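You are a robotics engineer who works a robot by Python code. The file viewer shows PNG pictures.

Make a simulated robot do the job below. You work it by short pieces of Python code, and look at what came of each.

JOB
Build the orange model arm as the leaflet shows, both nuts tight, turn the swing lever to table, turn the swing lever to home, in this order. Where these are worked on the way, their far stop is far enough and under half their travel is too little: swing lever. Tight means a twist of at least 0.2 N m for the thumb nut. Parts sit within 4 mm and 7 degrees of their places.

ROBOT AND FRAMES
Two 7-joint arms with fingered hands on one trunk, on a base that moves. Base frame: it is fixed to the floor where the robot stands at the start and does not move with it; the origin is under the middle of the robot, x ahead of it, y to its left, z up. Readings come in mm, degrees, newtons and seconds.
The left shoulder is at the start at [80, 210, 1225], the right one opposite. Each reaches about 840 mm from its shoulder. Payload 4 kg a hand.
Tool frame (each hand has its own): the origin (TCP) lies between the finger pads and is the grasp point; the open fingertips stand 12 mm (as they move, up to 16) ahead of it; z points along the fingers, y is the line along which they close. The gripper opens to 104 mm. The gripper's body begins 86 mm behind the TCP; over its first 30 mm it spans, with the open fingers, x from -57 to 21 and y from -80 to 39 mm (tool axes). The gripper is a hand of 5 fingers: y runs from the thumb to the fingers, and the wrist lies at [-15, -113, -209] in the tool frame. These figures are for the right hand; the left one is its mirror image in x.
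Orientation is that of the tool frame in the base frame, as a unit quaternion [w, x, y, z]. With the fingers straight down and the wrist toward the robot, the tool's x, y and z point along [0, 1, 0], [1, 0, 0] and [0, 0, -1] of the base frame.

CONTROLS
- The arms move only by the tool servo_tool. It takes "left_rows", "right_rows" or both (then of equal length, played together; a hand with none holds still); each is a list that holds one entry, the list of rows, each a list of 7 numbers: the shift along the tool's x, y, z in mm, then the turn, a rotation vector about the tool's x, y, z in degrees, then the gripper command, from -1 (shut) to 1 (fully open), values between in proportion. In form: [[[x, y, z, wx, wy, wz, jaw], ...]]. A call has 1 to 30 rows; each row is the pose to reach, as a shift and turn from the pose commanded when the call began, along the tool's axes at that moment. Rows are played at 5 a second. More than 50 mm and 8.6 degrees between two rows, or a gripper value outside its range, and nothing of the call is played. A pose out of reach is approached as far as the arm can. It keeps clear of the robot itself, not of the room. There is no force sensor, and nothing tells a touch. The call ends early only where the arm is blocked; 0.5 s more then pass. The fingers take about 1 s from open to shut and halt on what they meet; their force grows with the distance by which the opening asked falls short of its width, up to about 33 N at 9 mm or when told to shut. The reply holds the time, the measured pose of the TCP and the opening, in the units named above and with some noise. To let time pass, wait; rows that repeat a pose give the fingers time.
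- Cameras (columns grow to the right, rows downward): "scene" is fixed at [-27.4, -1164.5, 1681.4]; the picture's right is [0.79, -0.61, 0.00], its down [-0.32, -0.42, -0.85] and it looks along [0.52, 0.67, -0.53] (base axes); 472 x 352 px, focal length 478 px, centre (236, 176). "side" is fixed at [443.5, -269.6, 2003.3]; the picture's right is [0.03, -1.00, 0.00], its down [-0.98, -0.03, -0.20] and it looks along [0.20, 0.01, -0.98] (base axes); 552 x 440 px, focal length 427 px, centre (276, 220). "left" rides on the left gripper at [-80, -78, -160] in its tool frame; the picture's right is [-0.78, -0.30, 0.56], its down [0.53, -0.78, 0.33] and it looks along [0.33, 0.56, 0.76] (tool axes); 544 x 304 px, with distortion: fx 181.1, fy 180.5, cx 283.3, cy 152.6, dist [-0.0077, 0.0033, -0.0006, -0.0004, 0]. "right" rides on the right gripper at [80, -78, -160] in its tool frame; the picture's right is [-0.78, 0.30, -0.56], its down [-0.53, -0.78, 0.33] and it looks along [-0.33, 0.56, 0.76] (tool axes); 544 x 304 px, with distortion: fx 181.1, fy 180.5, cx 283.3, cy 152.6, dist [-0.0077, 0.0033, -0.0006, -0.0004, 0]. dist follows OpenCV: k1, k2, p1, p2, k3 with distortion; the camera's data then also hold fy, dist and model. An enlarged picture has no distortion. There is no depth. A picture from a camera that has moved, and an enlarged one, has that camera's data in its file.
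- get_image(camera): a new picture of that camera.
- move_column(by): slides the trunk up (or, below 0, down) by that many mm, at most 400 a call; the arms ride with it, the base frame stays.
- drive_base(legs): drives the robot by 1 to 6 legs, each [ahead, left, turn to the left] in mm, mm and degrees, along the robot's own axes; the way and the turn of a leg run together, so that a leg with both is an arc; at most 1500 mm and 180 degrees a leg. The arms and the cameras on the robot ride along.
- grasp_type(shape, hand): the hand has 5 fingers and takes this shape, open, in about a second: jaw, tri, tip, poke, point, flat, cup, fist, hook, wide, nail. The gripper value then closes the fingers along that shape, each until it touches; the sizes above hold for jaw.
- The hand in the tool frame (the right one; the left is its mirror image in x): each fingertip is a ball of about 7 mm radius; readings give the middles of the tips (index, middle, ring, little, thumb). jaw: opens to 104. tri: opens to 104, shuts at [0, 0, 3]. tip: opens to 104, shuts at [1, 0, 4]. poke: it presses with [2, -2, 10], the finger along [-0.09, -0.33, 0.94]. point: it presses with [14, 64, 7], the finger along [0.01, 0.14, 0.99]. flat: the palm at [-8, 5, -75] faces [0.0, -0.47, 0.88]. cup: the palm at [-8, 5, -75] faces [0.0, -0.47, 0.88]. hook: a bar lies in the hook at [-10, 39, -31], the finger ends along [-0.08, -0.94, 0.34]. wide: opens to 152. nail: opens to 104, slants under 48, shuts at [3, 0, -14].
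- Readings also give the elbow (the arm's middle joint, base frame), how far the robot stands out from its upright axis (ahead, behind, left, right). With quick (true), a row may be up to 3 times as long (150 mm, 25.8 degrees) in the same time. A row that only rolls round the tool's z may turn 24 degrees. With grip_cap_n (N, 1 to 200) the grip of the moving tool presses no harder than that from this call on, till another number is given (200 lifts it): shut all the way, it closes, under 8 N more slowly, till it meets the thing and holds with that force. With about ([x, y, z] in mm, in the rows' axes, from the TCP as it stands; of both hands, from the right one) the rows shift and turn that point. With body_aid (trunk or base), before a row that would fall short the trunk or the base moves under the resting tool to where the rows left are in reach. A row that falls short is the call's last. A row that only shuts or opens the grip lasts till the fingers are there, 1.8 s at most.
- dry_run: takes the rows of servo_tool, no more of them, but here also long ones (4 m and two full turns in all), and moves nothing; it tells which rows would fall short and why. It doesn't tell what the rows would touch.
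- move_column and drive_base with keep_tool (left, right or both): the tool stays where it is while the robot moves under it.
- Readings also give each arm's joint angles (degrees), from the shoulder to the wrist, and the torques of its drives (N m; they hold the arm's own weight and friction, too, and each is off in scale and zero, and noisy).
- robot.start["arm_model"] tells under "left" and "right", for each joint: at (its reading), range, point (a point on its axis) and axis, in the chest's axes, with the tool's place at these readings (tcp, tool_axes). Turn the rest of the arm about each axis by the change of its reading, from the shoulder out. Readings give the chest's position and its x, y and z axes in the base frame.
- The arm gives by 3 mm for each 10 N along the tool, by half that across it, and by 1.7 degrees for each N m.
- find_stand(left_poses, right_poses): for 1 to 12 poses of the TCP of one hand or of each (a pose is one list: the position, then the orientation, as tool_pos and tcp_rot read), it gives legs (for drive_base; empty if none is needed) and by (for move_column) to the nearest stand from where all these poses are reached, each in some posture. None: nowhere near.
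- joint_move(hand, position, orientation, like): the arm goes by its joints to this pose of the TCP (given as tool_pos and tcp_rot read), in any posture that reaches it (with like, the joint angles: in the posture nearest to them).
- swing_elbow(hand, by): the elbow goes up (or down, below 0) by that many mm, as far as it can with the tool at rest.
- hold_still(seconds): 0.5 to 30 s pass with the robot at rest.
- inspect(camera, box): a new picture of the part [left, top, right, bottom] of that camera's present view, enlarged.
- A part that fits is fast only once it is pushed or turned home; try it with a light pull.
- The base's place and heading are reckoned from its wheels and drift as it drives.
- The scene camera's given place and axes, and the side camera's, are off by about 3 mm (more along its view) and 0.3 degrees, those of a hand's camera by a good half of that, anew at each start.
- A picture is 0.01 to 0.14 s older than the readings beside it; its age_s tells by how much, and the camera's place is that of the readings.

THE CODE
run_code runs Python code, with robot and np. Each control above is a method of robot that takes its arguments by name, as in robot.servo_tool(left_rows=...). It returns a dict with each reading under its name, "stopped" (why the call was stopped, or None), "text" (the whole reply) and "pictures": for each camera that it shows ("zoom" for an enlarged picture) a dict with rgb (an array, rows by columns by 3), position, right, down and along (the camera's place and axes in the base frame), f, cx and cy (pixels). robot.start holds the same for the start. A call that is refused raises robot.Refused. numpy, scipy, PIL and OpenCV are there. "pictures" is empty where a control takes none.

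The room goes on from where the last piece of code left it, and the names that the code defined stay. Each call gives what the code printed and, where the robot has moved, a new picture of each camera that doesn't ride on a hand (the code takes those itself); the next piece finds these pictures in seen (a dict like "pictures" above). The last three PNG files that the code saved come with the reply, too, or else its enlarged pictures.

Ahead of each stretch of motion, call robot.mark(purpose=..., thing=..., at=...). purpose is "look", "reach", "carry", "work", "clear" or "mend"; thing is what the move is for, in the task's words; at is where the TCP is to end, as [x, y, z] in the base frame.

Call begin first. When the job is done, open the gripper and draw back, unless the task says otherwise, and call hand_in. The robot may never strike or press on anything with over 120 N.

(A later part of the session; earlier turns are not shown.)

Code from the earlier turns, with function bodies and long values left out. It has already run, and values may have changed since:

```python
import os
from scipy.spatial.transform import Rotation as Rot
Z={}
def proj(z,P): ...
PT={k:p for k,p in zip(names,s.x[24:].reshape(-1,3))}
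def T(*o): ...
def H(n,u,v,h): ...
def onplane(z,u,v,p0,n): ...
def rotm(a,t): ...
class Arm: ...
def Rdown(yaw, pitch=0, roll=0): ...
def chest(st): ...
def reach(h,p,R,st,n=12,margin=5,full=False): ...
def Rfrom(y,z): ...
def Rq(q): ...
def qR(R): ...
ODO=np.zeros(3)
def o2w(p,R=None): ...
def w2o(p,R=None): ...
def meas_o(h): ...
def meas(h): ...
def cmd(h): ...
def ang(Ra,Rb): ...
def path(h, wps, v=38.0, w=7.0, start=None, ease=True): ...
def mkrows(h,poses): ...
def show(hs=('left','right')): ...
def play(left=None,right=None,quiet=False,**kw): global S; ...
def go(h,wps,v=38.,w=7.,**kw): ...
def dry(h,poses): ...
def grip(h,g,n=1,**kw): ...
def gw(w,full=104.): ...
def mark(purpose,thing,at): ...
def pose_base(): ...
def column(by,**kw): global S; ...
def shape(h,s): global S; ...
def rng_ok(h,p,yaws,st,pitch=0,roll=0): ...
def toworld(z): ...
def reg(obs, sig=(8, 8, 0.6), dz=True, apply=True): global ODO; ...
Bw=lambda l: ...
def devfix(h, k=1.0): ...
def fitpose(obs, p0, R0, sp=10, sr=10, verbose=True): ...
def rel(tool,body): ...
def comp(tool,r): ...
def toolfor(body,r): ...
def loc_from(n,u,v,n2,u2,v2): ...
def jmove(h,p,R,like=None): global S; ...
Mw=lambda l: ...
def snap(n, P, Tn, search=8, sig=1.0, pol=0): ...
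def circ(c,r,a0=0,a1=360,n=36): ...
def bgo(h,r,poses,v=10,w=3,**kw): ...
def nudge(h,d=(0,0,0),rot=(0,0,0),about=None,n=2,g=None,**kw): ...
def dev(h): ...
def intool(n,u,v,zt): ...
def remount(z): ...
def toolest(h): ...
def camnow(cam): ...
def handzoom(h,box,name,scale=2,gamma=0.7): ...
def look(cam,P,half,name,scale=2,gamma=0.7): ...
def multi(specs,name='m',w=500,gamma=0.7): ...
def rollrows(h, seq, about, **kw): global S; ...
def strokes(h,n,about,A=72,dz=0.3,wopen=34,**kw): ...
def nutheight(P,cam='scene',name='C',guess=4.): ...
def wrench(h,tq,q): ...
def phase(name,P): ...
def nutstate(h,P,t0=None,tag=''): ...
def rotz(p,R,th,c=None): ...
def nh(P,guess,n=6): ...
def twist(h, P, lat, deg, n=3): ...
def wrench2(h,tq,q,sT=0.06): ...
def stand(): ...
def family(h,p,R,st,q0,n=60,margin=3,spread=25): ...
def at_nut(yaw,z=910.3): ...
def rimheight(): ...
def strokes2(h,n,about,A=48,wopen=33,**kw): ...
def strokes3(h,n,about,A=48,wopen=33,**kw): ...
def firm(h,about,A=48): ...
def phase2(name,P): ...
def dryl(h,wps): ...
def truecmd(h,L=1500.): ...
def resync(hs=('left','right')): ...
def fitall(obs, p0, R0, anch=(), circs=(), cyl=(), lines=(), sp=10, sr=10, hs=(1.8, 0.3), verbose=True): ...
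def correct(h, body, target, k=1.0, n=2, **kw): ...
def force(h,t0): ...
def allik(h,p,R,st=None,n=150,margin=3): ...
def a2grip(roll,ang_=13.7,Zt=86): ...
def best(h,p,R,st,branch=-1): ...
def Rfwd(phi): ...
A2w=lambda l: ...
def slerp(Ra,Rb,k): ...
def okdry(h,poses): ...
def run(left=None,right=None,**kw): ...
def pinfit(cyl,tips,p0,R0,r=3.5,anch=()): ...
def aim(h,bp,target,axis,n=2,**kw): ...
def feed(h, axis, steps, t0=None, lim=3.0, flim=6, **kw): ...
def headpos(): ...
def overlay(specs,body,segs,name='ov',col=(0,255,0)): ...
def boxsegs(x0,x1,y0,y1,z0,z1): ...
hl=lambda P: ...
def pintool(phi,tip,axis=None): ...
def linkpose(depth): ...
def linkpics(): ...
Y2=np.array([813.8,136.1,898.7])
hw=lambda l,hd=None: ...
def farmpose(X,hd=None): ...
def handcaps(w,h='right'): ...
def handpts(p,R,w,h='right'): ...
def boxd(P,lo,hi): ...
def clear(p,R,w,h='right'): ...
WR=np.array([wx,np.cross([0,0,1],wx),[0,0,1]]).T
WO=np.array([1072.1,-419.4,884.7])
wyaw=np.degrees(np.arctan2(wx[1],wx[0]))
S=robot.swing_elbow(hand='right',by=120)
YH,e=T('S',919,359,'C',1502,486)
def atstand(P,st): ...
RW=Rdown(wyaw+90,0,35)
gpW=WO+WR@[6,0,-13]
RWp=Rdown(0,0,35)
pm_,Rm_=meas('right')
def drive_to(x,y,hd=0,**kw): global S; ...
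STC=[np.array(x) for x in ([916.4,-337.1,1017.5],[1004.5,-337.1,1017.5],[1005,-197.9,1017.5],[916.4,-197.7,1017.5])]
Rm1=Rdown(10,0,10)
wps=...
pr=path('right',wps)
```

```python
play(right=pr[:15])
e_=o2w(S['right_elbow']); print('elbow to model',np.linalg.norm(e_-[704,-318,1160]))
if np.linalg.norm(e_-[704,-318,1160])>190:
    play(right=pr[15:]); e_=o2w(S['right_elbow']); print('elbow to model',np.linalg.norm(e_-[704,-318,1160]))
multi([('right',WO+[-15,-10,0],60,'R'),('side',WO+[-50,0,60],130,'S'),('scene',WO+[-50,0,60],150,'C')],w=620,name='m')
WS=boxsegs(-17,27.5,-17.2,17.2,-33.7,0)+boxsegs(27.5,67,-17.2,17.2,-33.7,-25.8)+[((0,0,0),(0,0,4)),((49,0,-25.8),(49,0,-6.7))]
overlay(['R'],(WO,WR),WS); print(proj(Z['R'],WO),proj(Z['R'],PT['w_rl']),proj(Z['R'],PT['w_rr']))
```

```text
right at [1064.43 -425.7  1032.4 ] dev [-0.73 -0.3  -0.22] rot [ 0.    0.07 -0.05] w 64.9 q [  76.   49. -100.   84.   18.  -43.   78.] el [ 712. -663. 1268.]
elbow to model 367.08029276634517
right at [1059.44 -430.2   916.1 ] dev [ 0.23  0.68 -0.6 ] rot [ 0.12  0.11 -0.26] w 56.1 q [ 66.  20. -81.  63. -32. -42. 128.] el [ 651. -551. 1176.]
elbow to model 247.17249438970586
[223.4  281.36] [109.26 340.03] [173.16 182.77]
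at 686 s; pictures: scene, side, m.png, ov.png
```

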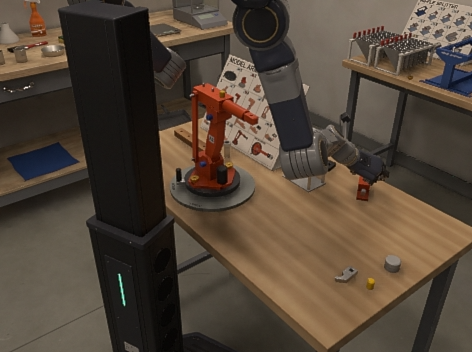

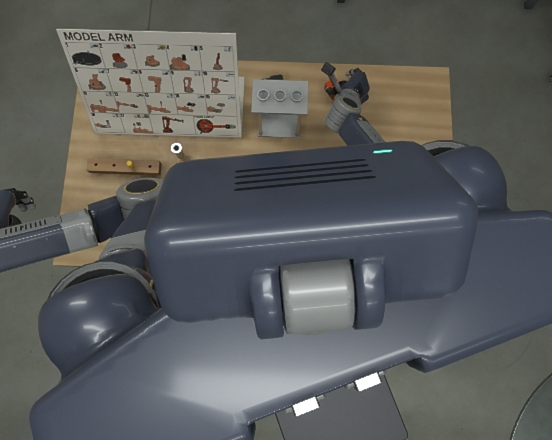

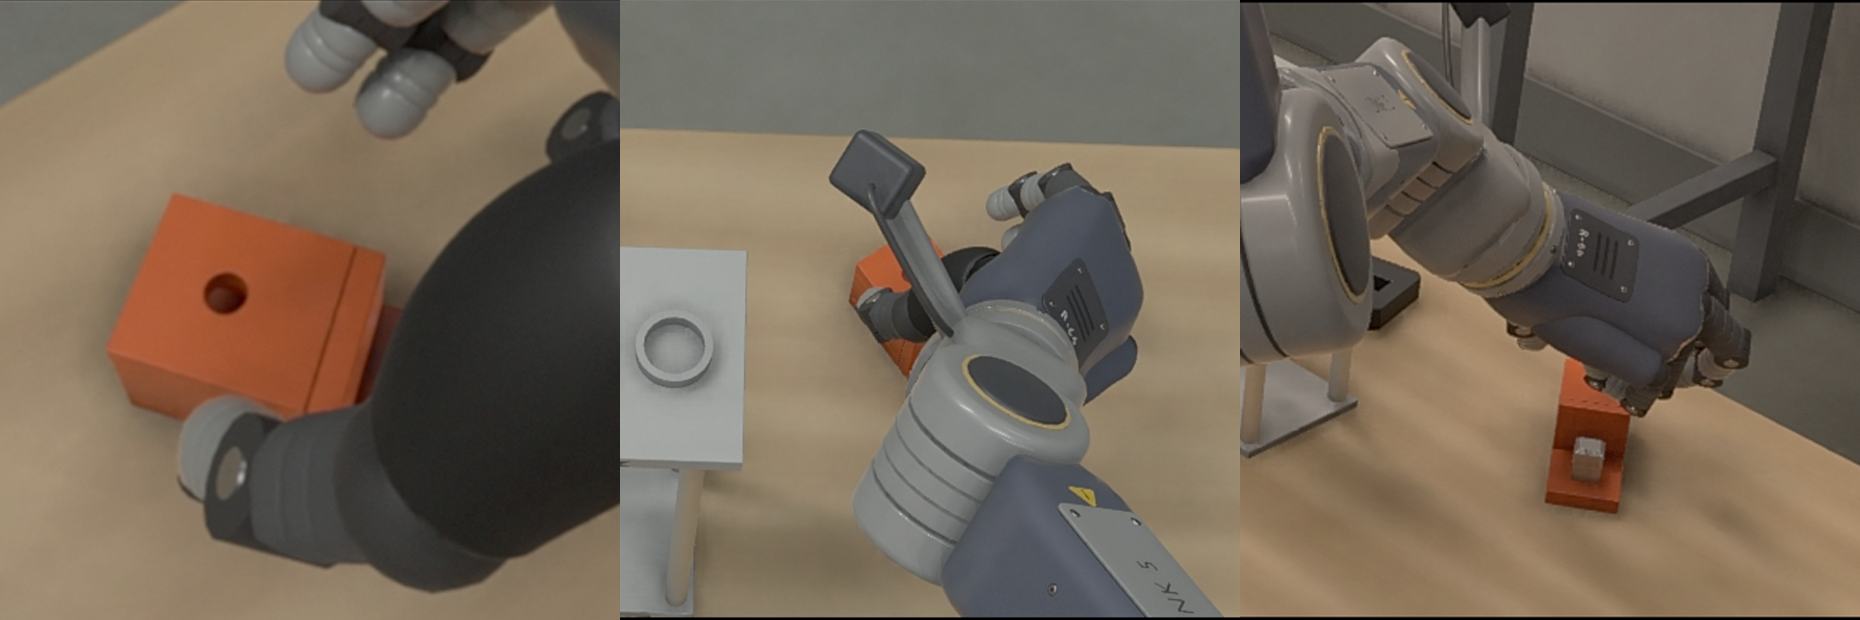

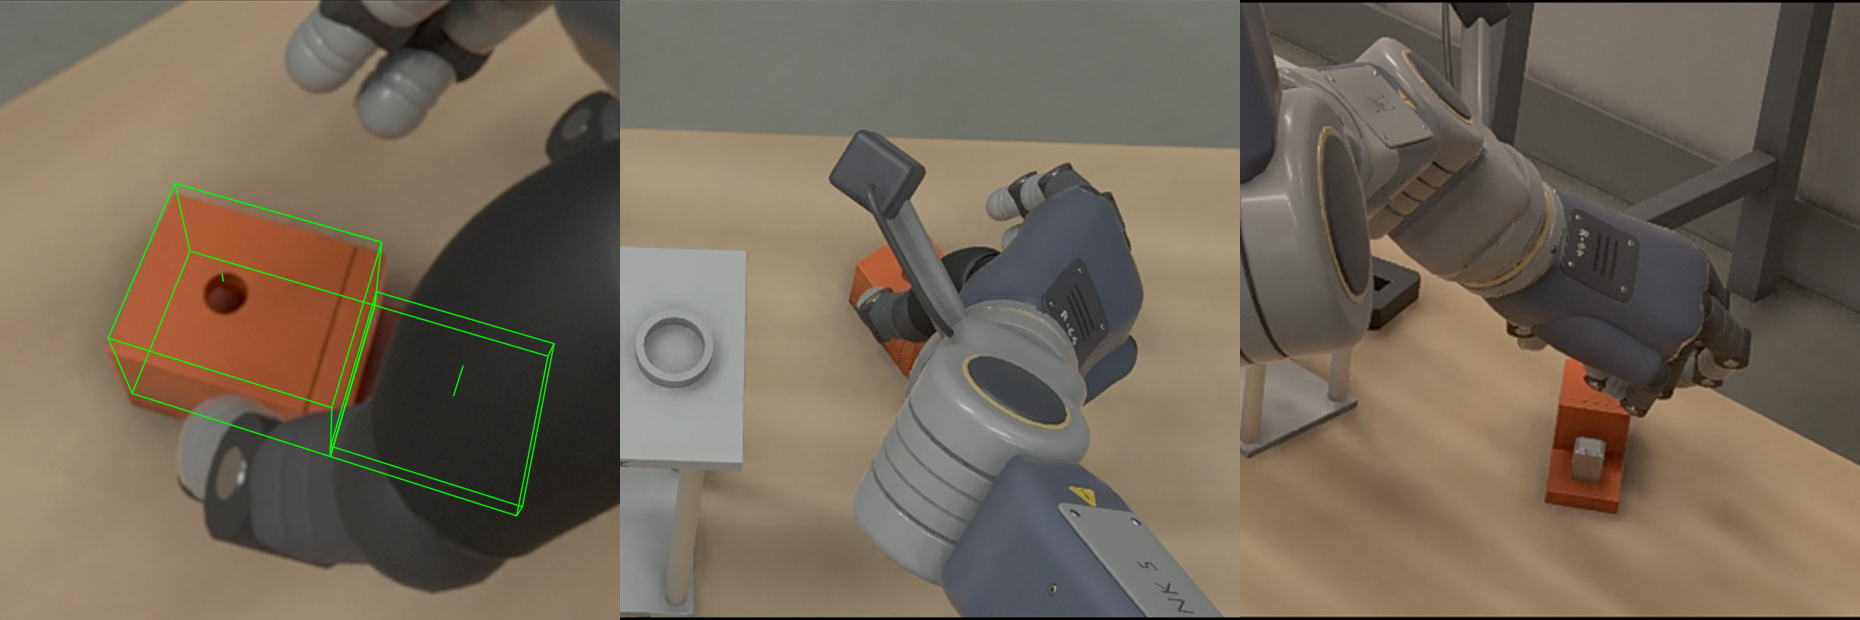

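```python
off=(H('R',225,293,884.7)-WO)*0.4; gpW=WO+WR@[8,0,-13]+off
run(right=path('right',[(gpW+[-2,-2,16],RW,gw(52),16),(gpW,RW,gw(50),10)]))
grip('right',-1,grip_cap_n=24); print(S['right_fingertips'])
rW=rel(cmd('right'),(WO+off,WR))
multi([('right',WO+[-15,-10,0],60,'R'),('side',WO+[-50,0,60],130,'S'),('scene',WO+[-10,-10,0],70,'C')],w=620,name='m')
for st in [(218,-190,0,1460)]:
    pass
p,R=cmd('right')
for yw in (22,10,0):
  print(yw,dryl('right',[(p+[0,-3,40],R),(np.array([1040,-440,1020.]),Rdown(-35,0,35)),(np.array([960,-400,1190.]),Rdown(yw,0,35))]))
```

```text
right at [1065.88 -423.23  872.  ] dev [1.17 0.38 0.3 ] rot [ 0.02 -0.03 -0.2 ] w 50.1 q [ 52.  23. -76.  48. -37. -38. 142.] el [ 678. -540. 1180.]
right at [1065.39 -423.02  871.9 ] dev [0.67 0.59 0.2 ] rot [ 0.06  0.21 -0.15] w 31.3 q [ 52.  23. -76.  48. -37. -38. 142.] el [ 678. -540. 1180.]
[[9.5, 20.1, 4.0], [-7.5, 20.7, 2.9], [-24.8, -6.8, -56.5], [-36.7, -8.0, -63.7], [-0.2, -24.5, 2.9]]
22 every row is in reach
10 every row is in reach
0 every row is in reach
at 689 s; pictures: scene, side, m.png
```

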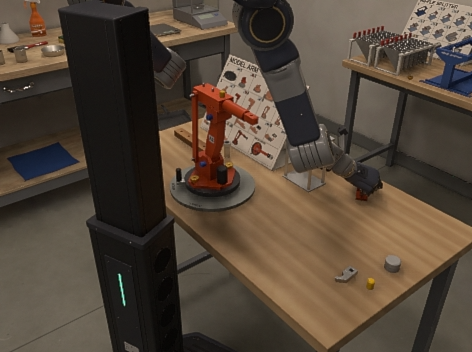

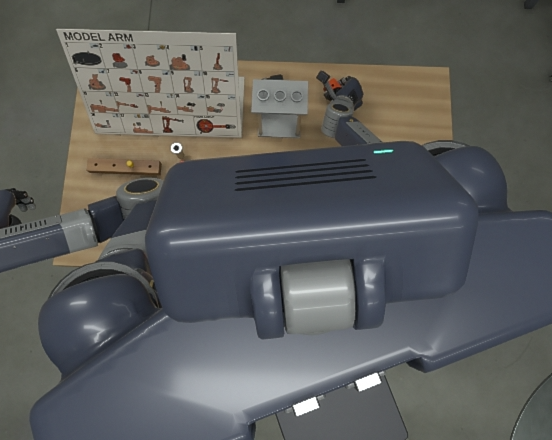

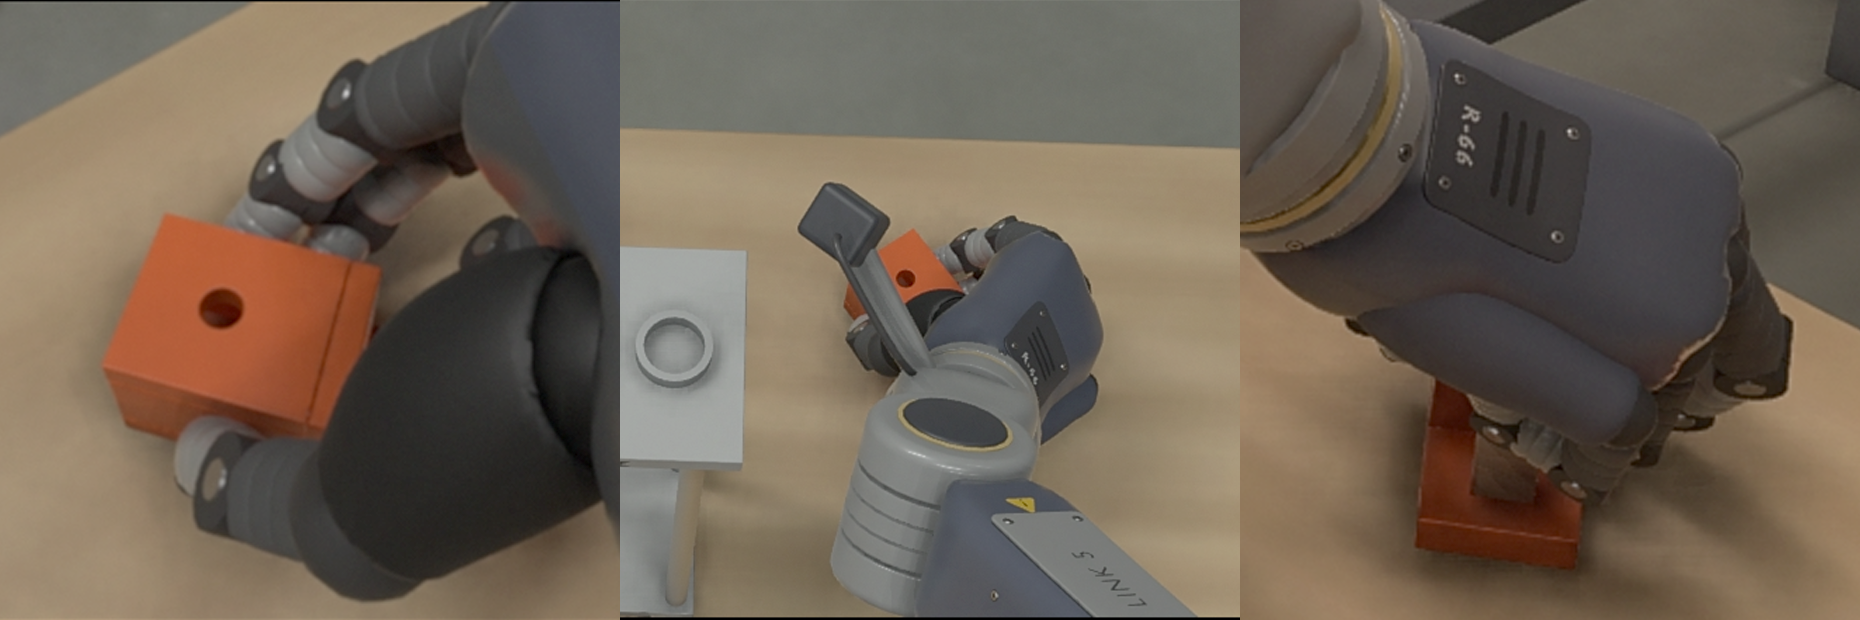

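```python
B2=(218,-190,0,1460); s0=stand()
def fromstand(P,yaw,st):
    s0=stand(); a=s0[2]-st[2]; d=np.array(P,float)-[st[0],st[1],st[3]]
    return np.array([s0[0],s0[1],s0[3]])+Rot.from_euler('z',a,degrees=True).as_matrix()@d, yaw+a
q_,yw=fromstand([706,-425,1166],0,B2); print(q_,yw)
p,R=cmd('right')
pr=path('right',[(p+[0,-3,35],R,-1,14),(np.array([1050,-430,1020.]),Rdown(-32,0,35),-1),(q_+[25,-25,-15],Rdown(yw-14,0,35),-1),(q_,Rdown(yw,0,35),-1)])
print(len(pr),min(clear(x[0],x[1],35)[1] for x in pr))
mark('carry','wrist',[703,-309,1162])
run(right=pr); print(S['right_fingertips'])
print([atstand(P,B2) for P in (meas('left')[0],o2w(S['left_elbow']),meas('right')[0],o2w(S['right_elbow']))])
drive_to(*B2[:3]); show()
look('right',[720,-330,1100],230,'R0'); 
pm_,Rm_=meas('right'); multi([('side',pm_+[0,60,0],150,'S'),('scene',pm_+[0,60,0],150,'C')],w=800,name='m')
```

```text
[ 968.25 -336.56 1166.2 ] 22.27904112583176
15 26.0
right at [ 967.43 -337.98 1166.4 ] dev [-0.82 -1.42  0.2 ] rot [-0.26 -0.08  0.29] w 26.3 q [  76.   86. -115.   99.  107.  -20.   18.] el [ 755. -715. 1446.]
[[9.5, 20.1, 4.0], [-9.1, 20.8, 4.2], [-24.9, -4.6, -65.4], [-37.5, -6.1, -71.2], [0.5, -24.7, 2.7]]
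[array([ 587.,  243., 1150.]), array([ 495.,   -4., 1236.]), array([ 705., -426., 1167.]), array([ 348., -694., 1447.])]
None [ 217.8 -194.4    0.2 1460.5]
left at [ 583.84  243.73 1149.1 ] dev [0.32 1.54 0.54] rot [0.05 0.08 0.1 ] w 34.0 q [  -1.   42.   77.  108.   -5. -111.  -81.] el [ 494.   -3. 1234.]
right at [ 705.39 -424.27 1167.3 ] dev [-0.67  0.88  0.62] rot [-0.08 -0.02  0.05] w 26.3 q [  76.   86. -114.   99.  107.  -20.   18.] el [ 368. -702. 1449.]
at 695 s; pictures: scene, side, R0.png, m.png
```

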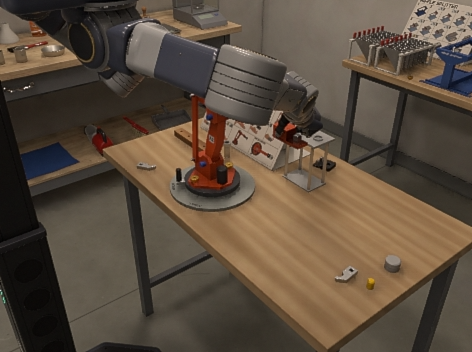

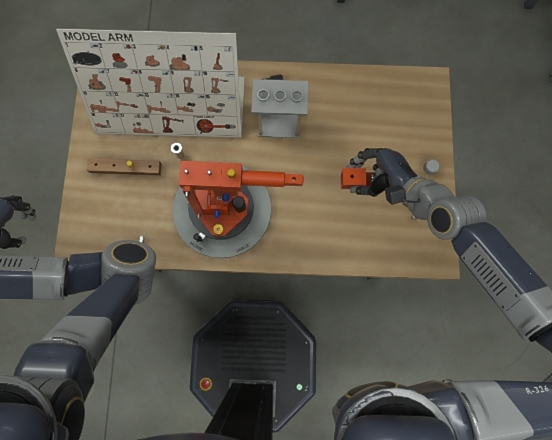

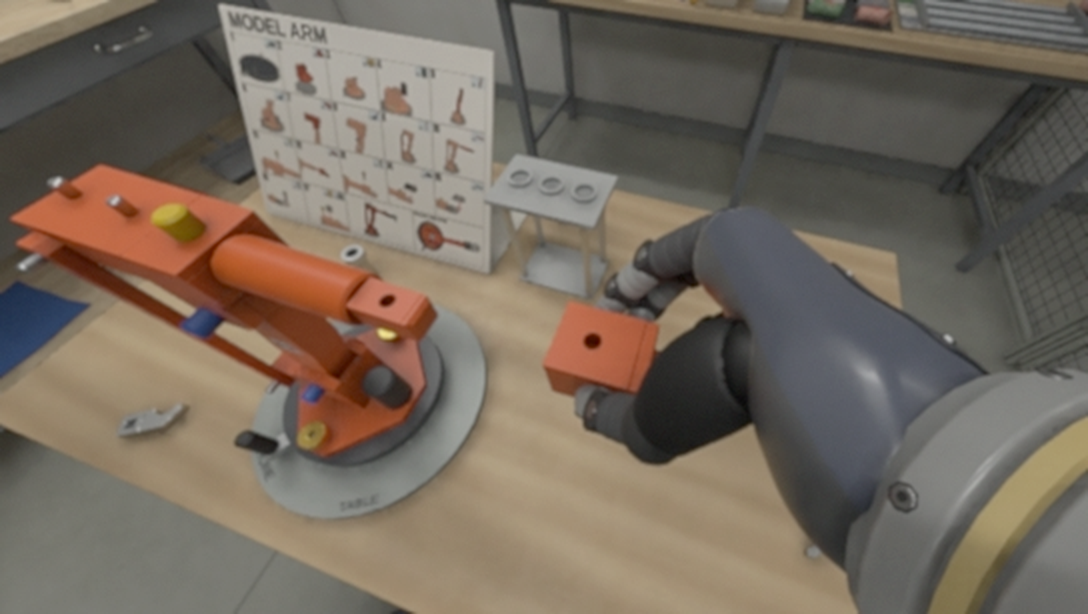

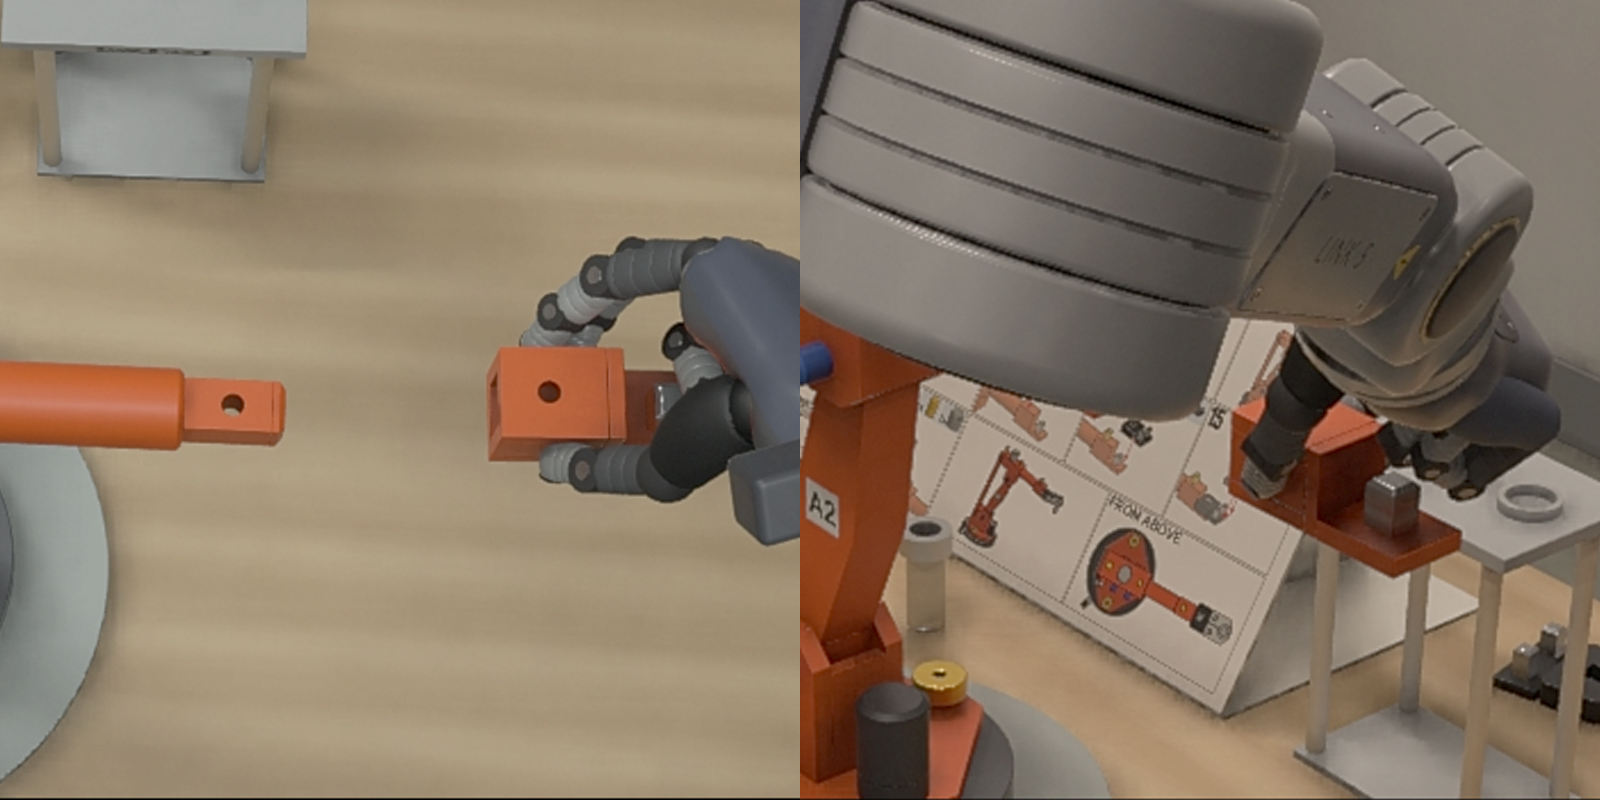

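```python
multi([('side',YH+[0,-60,0],110,'So'),('scene',YH+[0,-60,0],110,'Co')],w=800,name='n0'); os.remove('n0.png')
FH,e=T('So',637,422,'Co',1348,511); print('forearm hole',FH,e,H('S',232,404,FH[2]))
FA_=fitall([('So',[-62.85,0,10],637,422),('Co',[-62.85,0,10],1348,511),('So',[-78,-9.85,10],692,392),('So',[-78,9.85,10],689,458),('Co',[-78,9.85,10],1358,549),('Co',[-78,-9.85,10],1413,527),('Co',[-45,9.85,10],1279,505),('So',[-45,9.85,10],570,454),('So',[-45,-9.85,10],573,387)],*farmpose(79.05),sp=1.0,sr=1.5)
print(FA_[0],FA_[1][:,0],np.degrees(Rot.from_matrix(FA_[1]@farmpose(79)[1].T).as_rotvec()))
reg([('R0',FH,388,300),('R0',STC[0],592,222),('R0',STC[1],617,176),('R0',STC[2],517,155),('R0',STC[3],487,197),('R0',PT['lever'],243,439),('R0',np.array([857.1,9.0,909.8]),352,254)])
pm_,Rm_=meas('right'); b0=comp((pm_,Rm_),rW)
multi([('right',b0[0]+[0,-10,-10],45,'R'),('side',b0[0]+[0,-20,-10],55,'S'),('scene',b0[0]+[0,-20,-10],55,'C')],w=620,name='m'); overlay(['R','S','C'],b0,WS)
```

```text
forearm hole [ 702.   -301.81 1166.18] [0.01, 0.01] [ 702.18 -301.37 1166.18]
fit shift [ 0.1  -0.06 -2.82] rot [ 2.53 -0.93  0.97] sd [0.68 0.27 1.99 1.51 1.33 0.58] 
 cams [] [] 
 res [-0.2  0.1  0.2  1.5 -0.2 -0.4  0.2  0.3 -0.4 -0.2  0.2  0.  -0.3 -0.6  0.4  0.1  0.1 -0.4]
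[ 702.6 -238.5 1156.7] [-0.    1.    0.04] [ 2.53 -0.93  0.97]
ODO [-0.59 -2.98 -1.52  0.57] res mm [ 2.  -0.7  3.1  4.2  0.9  0.7 -0.8 -0.6 -4.1  2.7 -0.1 -0.3 -1.  -1.6]
at 695 s; pictures: m.png, ov.png
```

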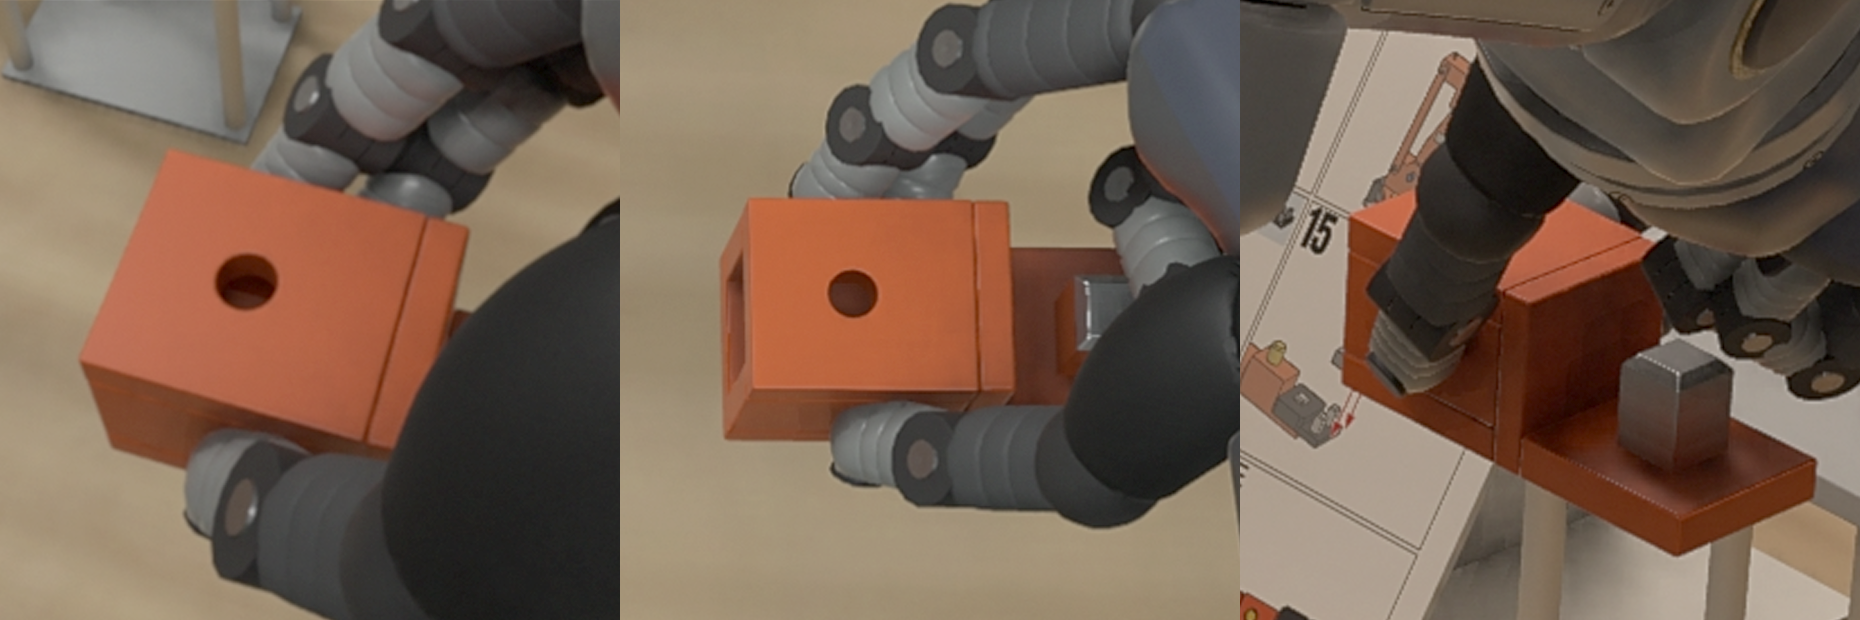

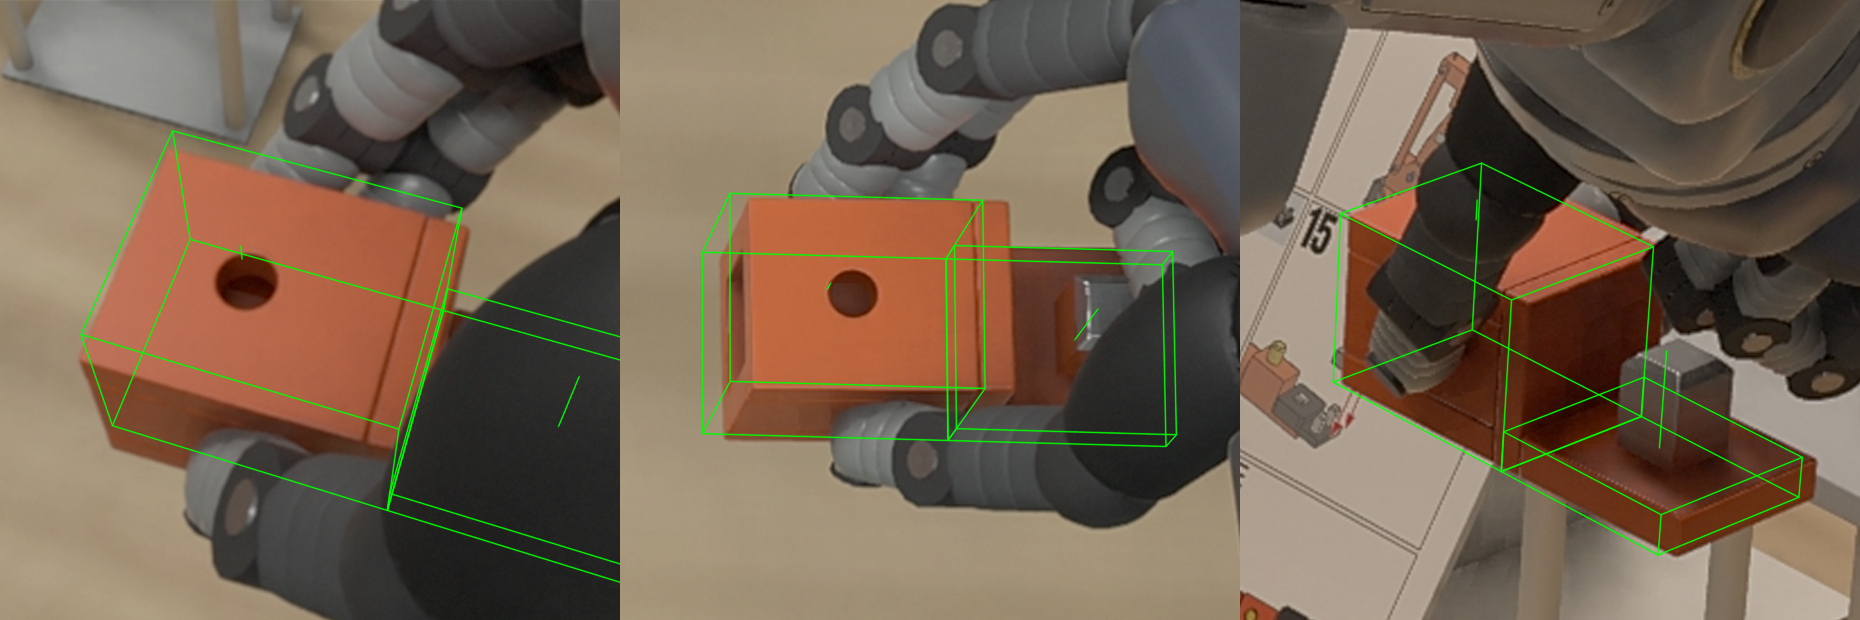

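```python
ob=[('S',[0,0,0],853,293),('S',[-17.7,17.2,0],749,199),('S',[-17.7,-17.2,0],753,389),('S',[28.1,17.2,0],1008,201),('S',[28.1,-17.2,0],1014,388),('S',[-17.7,-17.2,-33.7],724,438),
    ('C',[-17.7,-17.2,0],1350,216),('C',[28.1,-17.2,0],1528,298),('C',[67,-17.2,-25.8],1679,514),('C',[67,17.2,-25.8],1815,460),('C',[67,-17.2,-33.7],1678,556),('C',[-17.7,-17.2,-33.7],1343,384)]
bW=fitall(ob,*b0); rW=rel((pm_,Rm_),bW)
print('socket',[ (bW[1].T@(onplane(Z['S'],u,v,bW[0]+bW[1]@[-17.7,0,0],bW[1][:,0])-bW[0])).round(1) for u,v in [(743,247),(746,362),(728,392),(727,282)]])
fx_=FH-np.array([703.4,-176.2,1168.7]); fx_/=np.linalg.norm(fx_); WRf=np.array([fx_,np.cross([0,0,1],fx_)/np.linalg.norm(np.cross([0,0,1],fx_)),[0,0,0]]).T; WRf[:,2]=np.cross(WRf[:,0],WRf[:,1])
WF=(FH+WRf[:,2]*(16.85-9.9),WRf); print(WF)
tp,tR=toolfor((WF[0]+fx_*42,WRf),rW); print(tp,np.degrees(Rot.from_matrix(tR@Rdown(0,0,35).T).as_rotvec()))
pr=path('right',[(tp+fx_*18,tR,-1,22),(tp,tR,-1,10)])
Ry=Rdown(-20)
pl=path('left',[(np.array([730,185,1040.]),Rdown(-14),gw(34)),(Y2+[-6,3,62],Ry,gw(34)),(Y2+[0,0,30],Ry,gw(34),22)])
print(len(pl),len(pr),dryl('left',[(x[0],x[1]) for x in pl]+[(Y2-[0,0,2],Ry)]),dryl('right',[(tp,tR),(tp-fx_*45,tR)]))
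run(left=pl,right=pr)
c=FH+[0,-35,-8]
multi([('right',c,50,'R'),('side',c,55,'S'),('scene',c+[0,-10,0],70,'C')],w=620,name='m'); overlay(['R','S','C'],(WF[0]+fx_*42,WRf),WS)
multi([('left',Y2,45,'L'),('side',Y2,45,'S2')],w=500,name='m2')
```

```text
fit shift [-0.91 -4.03  1.43] rot [-0.24  0.42  0.84] sd [0.24 0.17 0.31 0.36 0.68 0.33] 
 cams [] [] 
 res [-0.3 -0.  -0.1 -0.2 -0.2 -0.5  0.2  0.   0.2  0.2  0.1  0.3 -0.1 -0.2  0.2  0.7  0.1  0.2  0.6 -0.4 -0.3 -0.1 -0.3  0.1]
socket [array([-17.7,  10.6,  -7.3]), array([-17.7, -10.9,  -6.3]), array([-17.7,  -9.9, -28.2]), array([-17.7,  10.5, -27.1])]
(array([ 702.  , -301.95, 1173.13]), array([[-0.01,  1.  , -0.  ],
       [-1.  , -0.01, -0.02],
       [-0.02,  0.  ,  1.  ]]))
[ 702.46 -347.58 1157.8 ] [ 1.39 -0.41 -1.49]
11 6 every row is in reach every row is in reach
left at [814.17 136.15 929.4 ] dev [0.37 0.05 0.7 ] rot [0.09 0.06 0.09] w 34.0 q [ -2.  45.  71.  42.  -6. -55. -80.] el [ 503.   -9. 1239.]
right at [ 702.2  -347.55 1158.  ] dev [-0.26  0.02  0.2 ] rot [-0.06  0.22  0.25] w 26.3 q [  73.   71. -108.  106.   64.  -29.   53.] el [ 375. -685. 1368.]
at 699 s; pictures: scene, side, m.png, ov.png, m2.png
```

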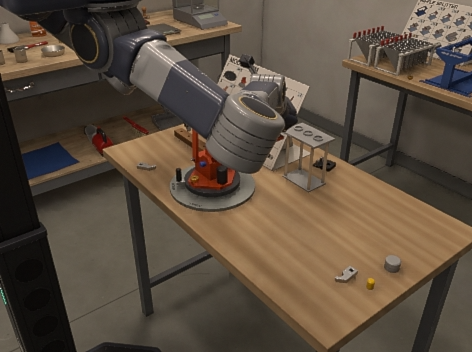

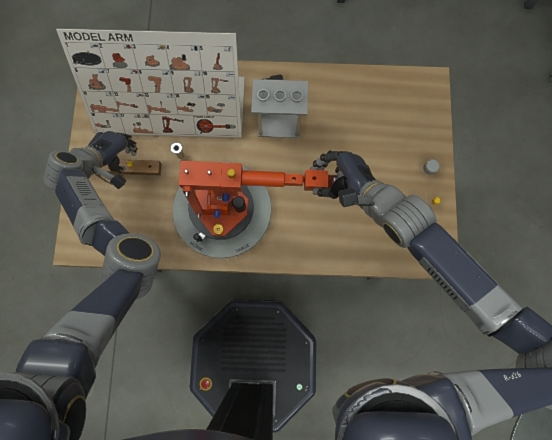

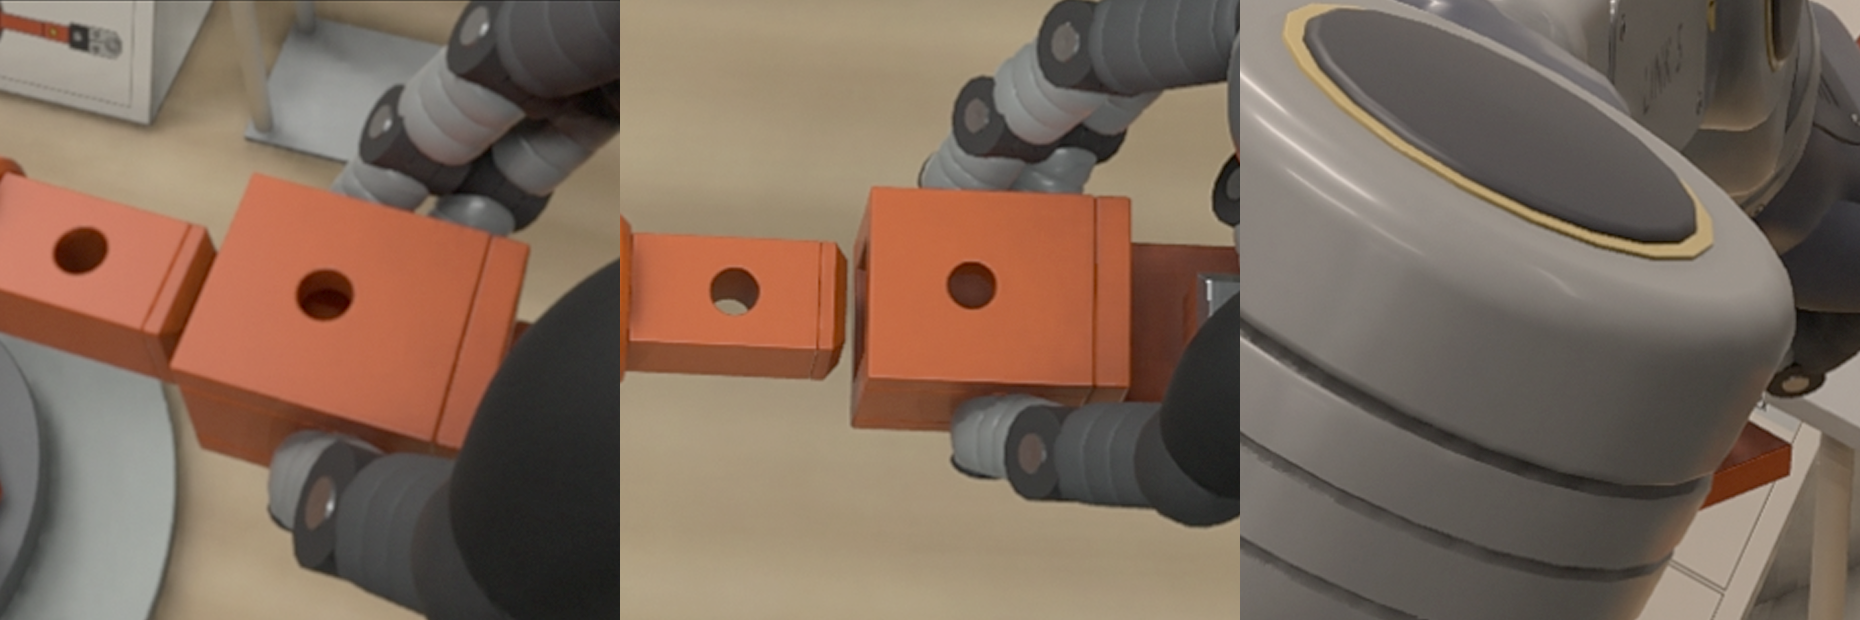

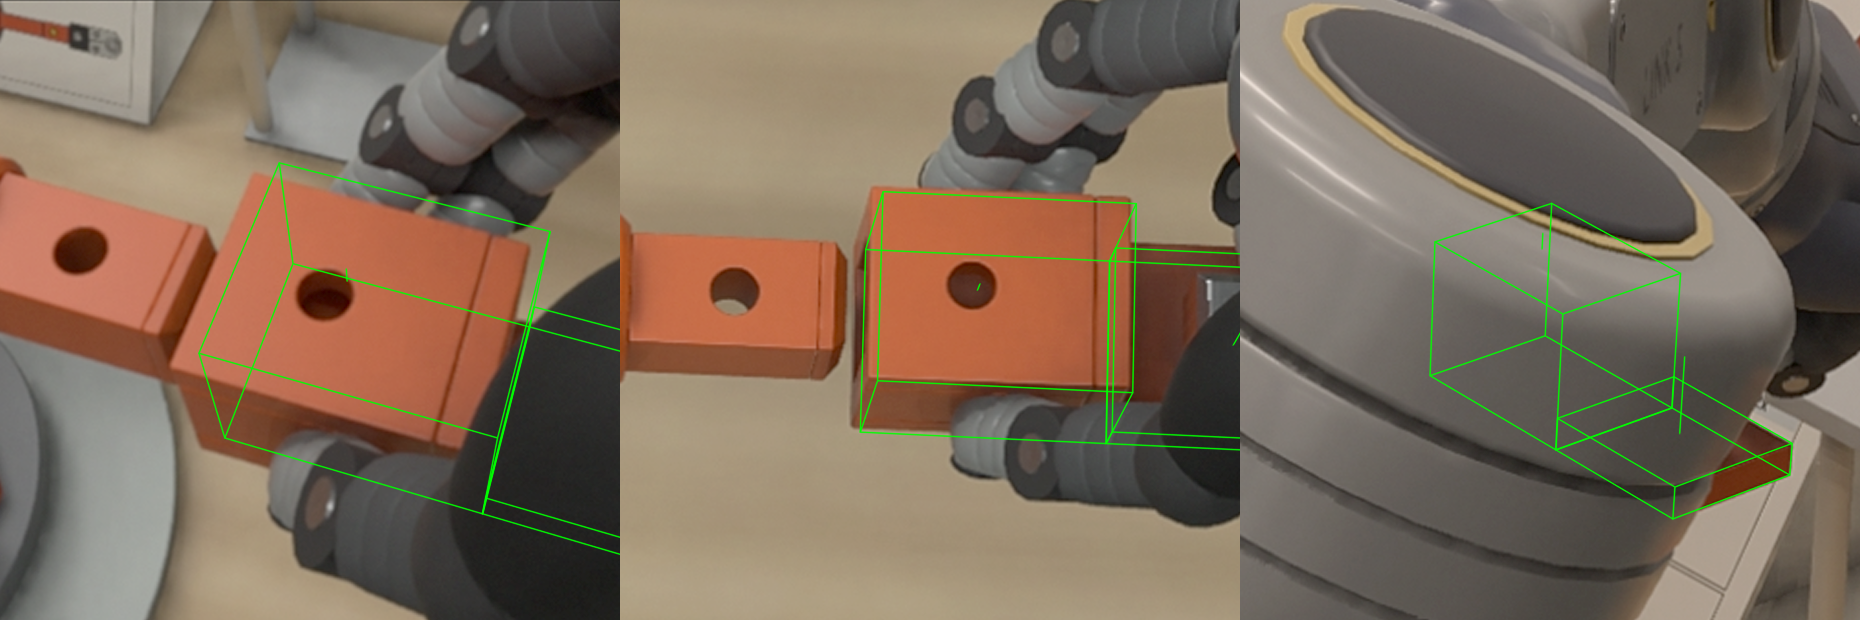

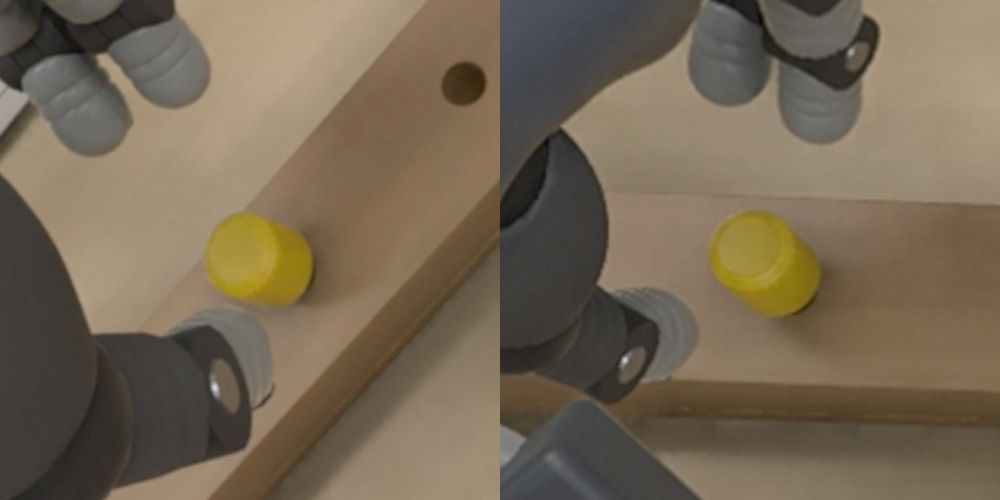

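```python
FHn=H('S',734,291,FH[2]); print(FHn-FH)
an=[('R',FHn,80,250),('R',H('S',821,242,FH[2]-0.3),192,223),('R',H('S',817,348,FH[2]-0.3),143,331)]
ob=[('S',[0,0,0],971,285),('S',[-17.7,17.2,0],872,187),('S',[-17.7,-17.2,0],868,377),('S',[28.1,17.2,0],1131,198),('S',[28.1,-17.2,0],1130,387),('S',[-17.7,-17.2,-33.7],852,427),
    ('R',[0,0,0],325,295),('R',[-17.7,17.2,0],253,173),('R',[-17.7,-17.2,0],171,366),('R',[28.1,17.2,0],530,245),('R',[-17.7,-17.2,-33.7],202,447),('C',[67,17.2,-25.8],1791,444),('C',[67,17.2,-33.7],1790,474)]
WF=(FHn+WRf[:,2]*6.95,WRf)
bW=fitall(ob,WF[0]+fx_*42,WRf,anch=an,sp=2,sr=1.5,hs=(4,0.3))
print('mouth',WRf.T@(bW[0]+bW[1]@[-17.7,0,-16.85]-(WF[0]+WRf@[0,0,-16.85])),np.degrees(Rot.from_matrix(bW[1]@WRf.T).as_rotvec()))
print('Y2 by hand cam',H('L',240,256,898.7),'side',H('S2',750,249,898.7))
```

```text
[-0.05  0.14  0.  ]
fit shift [ 1.06  0.97 -0.74] rot [ 0.12 -0.1   0.27] sd [0.22 0.16 0.46 0.53 0.53 0.36] 
 cams ['right'] [ 2.6  -2.68  0.87 -0.04  0.01 -0.04] 
 res [-0.   0.2  0.   0.1 -0.1 -0.1  0.2  0.1 -0.   0.1 -0.3  0.1 -0.1 -0.2  0.1  0.1  0.1 -0.1  0.2 -0.1 -0.2  0.1  0.4 -0.2  0.1  0.1  0.1  0.2 -0.1  0.2 -0.  -0.3]
mouth [23.3   1.   -0.72] [ 0.12 -0.1   0.27]
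Y2 by hand cam [814.52 138.23 898.7 ] side [813.99 136.12 898.7 ]
at 699 s; pictures: none, as the robot has not moved
```

```python
mark('work','wrist',cmd('right')[0]-fx_*42)
nudge('right',-fx_*3-WRf[:,1]*1.0+WRf[:,2]*0.6,n=2,quiet=True)
t0=np.array(S['right_joint torques'])
ok=feed('right',-fx_,[8,13,14],lim=3,flim=5); print(ok,force('right',t0))
c=FH+[0,-5,-3]
multi([('right',c,45,'R'),('side',c,45,'S')],w=700,name='m')
```

```text
fed 8 dev [ 0.5  -0.47 -0.02] force [-0.15  0.07 -0.04]
fed 13 dev [-0.27  0.96  1.12] force [ 0.32  0.09 -0.6 ]
fed 14 dev [-0.06  0.46 -1.46] force [-0.13  0.35 -0.54]
True [ 0.06  0.53 -1.16]
at 702 s; pictures: scene, side, m.png
```

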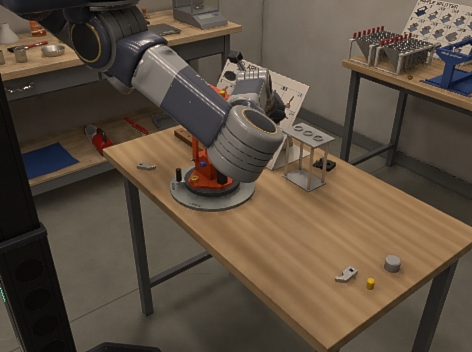

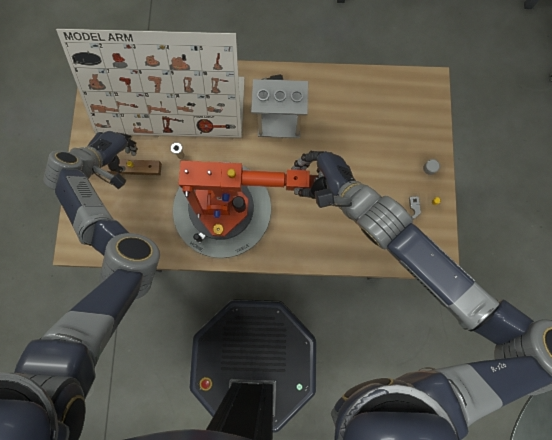

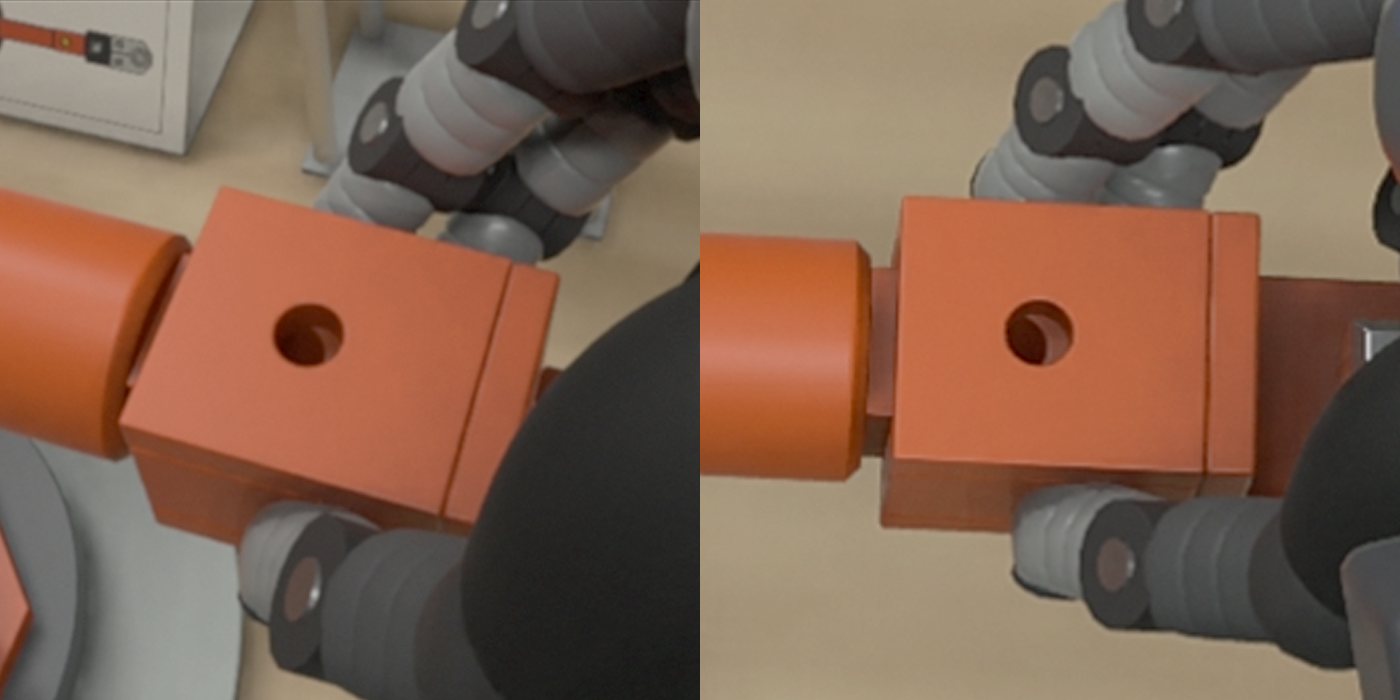

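```python
t0=np.array(S['right_joint torques'])
nudge('right',-fx_*9,n=3,quiet=True); print(dev('right'),force('right',t0))
p,R=cmd('right'); q_=p+fx_*1.5
mark('clear','wrist',p+[0,-60,60])
gpY=np.array([814.5,138.2,897.6])+Ry[:,0]*1.5
play(right=[(q_,R,-1),(q_,R,gw(40)),(q_,R,gw(52)),(q_,R,gw(52))],left=path('left',[(gpY,Ry,gw(26),10)]))
multi([('right',c,45,'R'),('side',c,45,'S')],w=700,name='m')
multi([('left',Y2,32,'L'),('side',Y2,32,'S2')],w=700,name='m2'); print(S['left_fingertips'])
```

```text
[ 1.48 -3.08  0.76] [-0.75  2.79 -0.36]
left at [813.85 139.35 897.7 ] dev [-1.16 -0.25  0.1 ] rot [0.09 0.06 0.09] w 25.8 q [  4.  45.  70.  31.  -6. -48. -83.] el [ 502.   14. 1243.]
right at [ 701.01 -301.81 1158.9 ] dev [-0.95  0.28 -0.41] rot [ 0.22 -0.07 -0.18] w 51.6 q [  68.   64. -105.  108.   50.  -35.   65.] el [ 394. -664. 1335.]
[[-8.3, 20.3, 4.5], [8.6, 20.3, 4.5], [25.2, -6.3, -55.8], [37.0, -8.4, -62.5], [0.5, -21.0, 3.0]]
at 705 s; pictures: scene, side, m.png, m2.png
```

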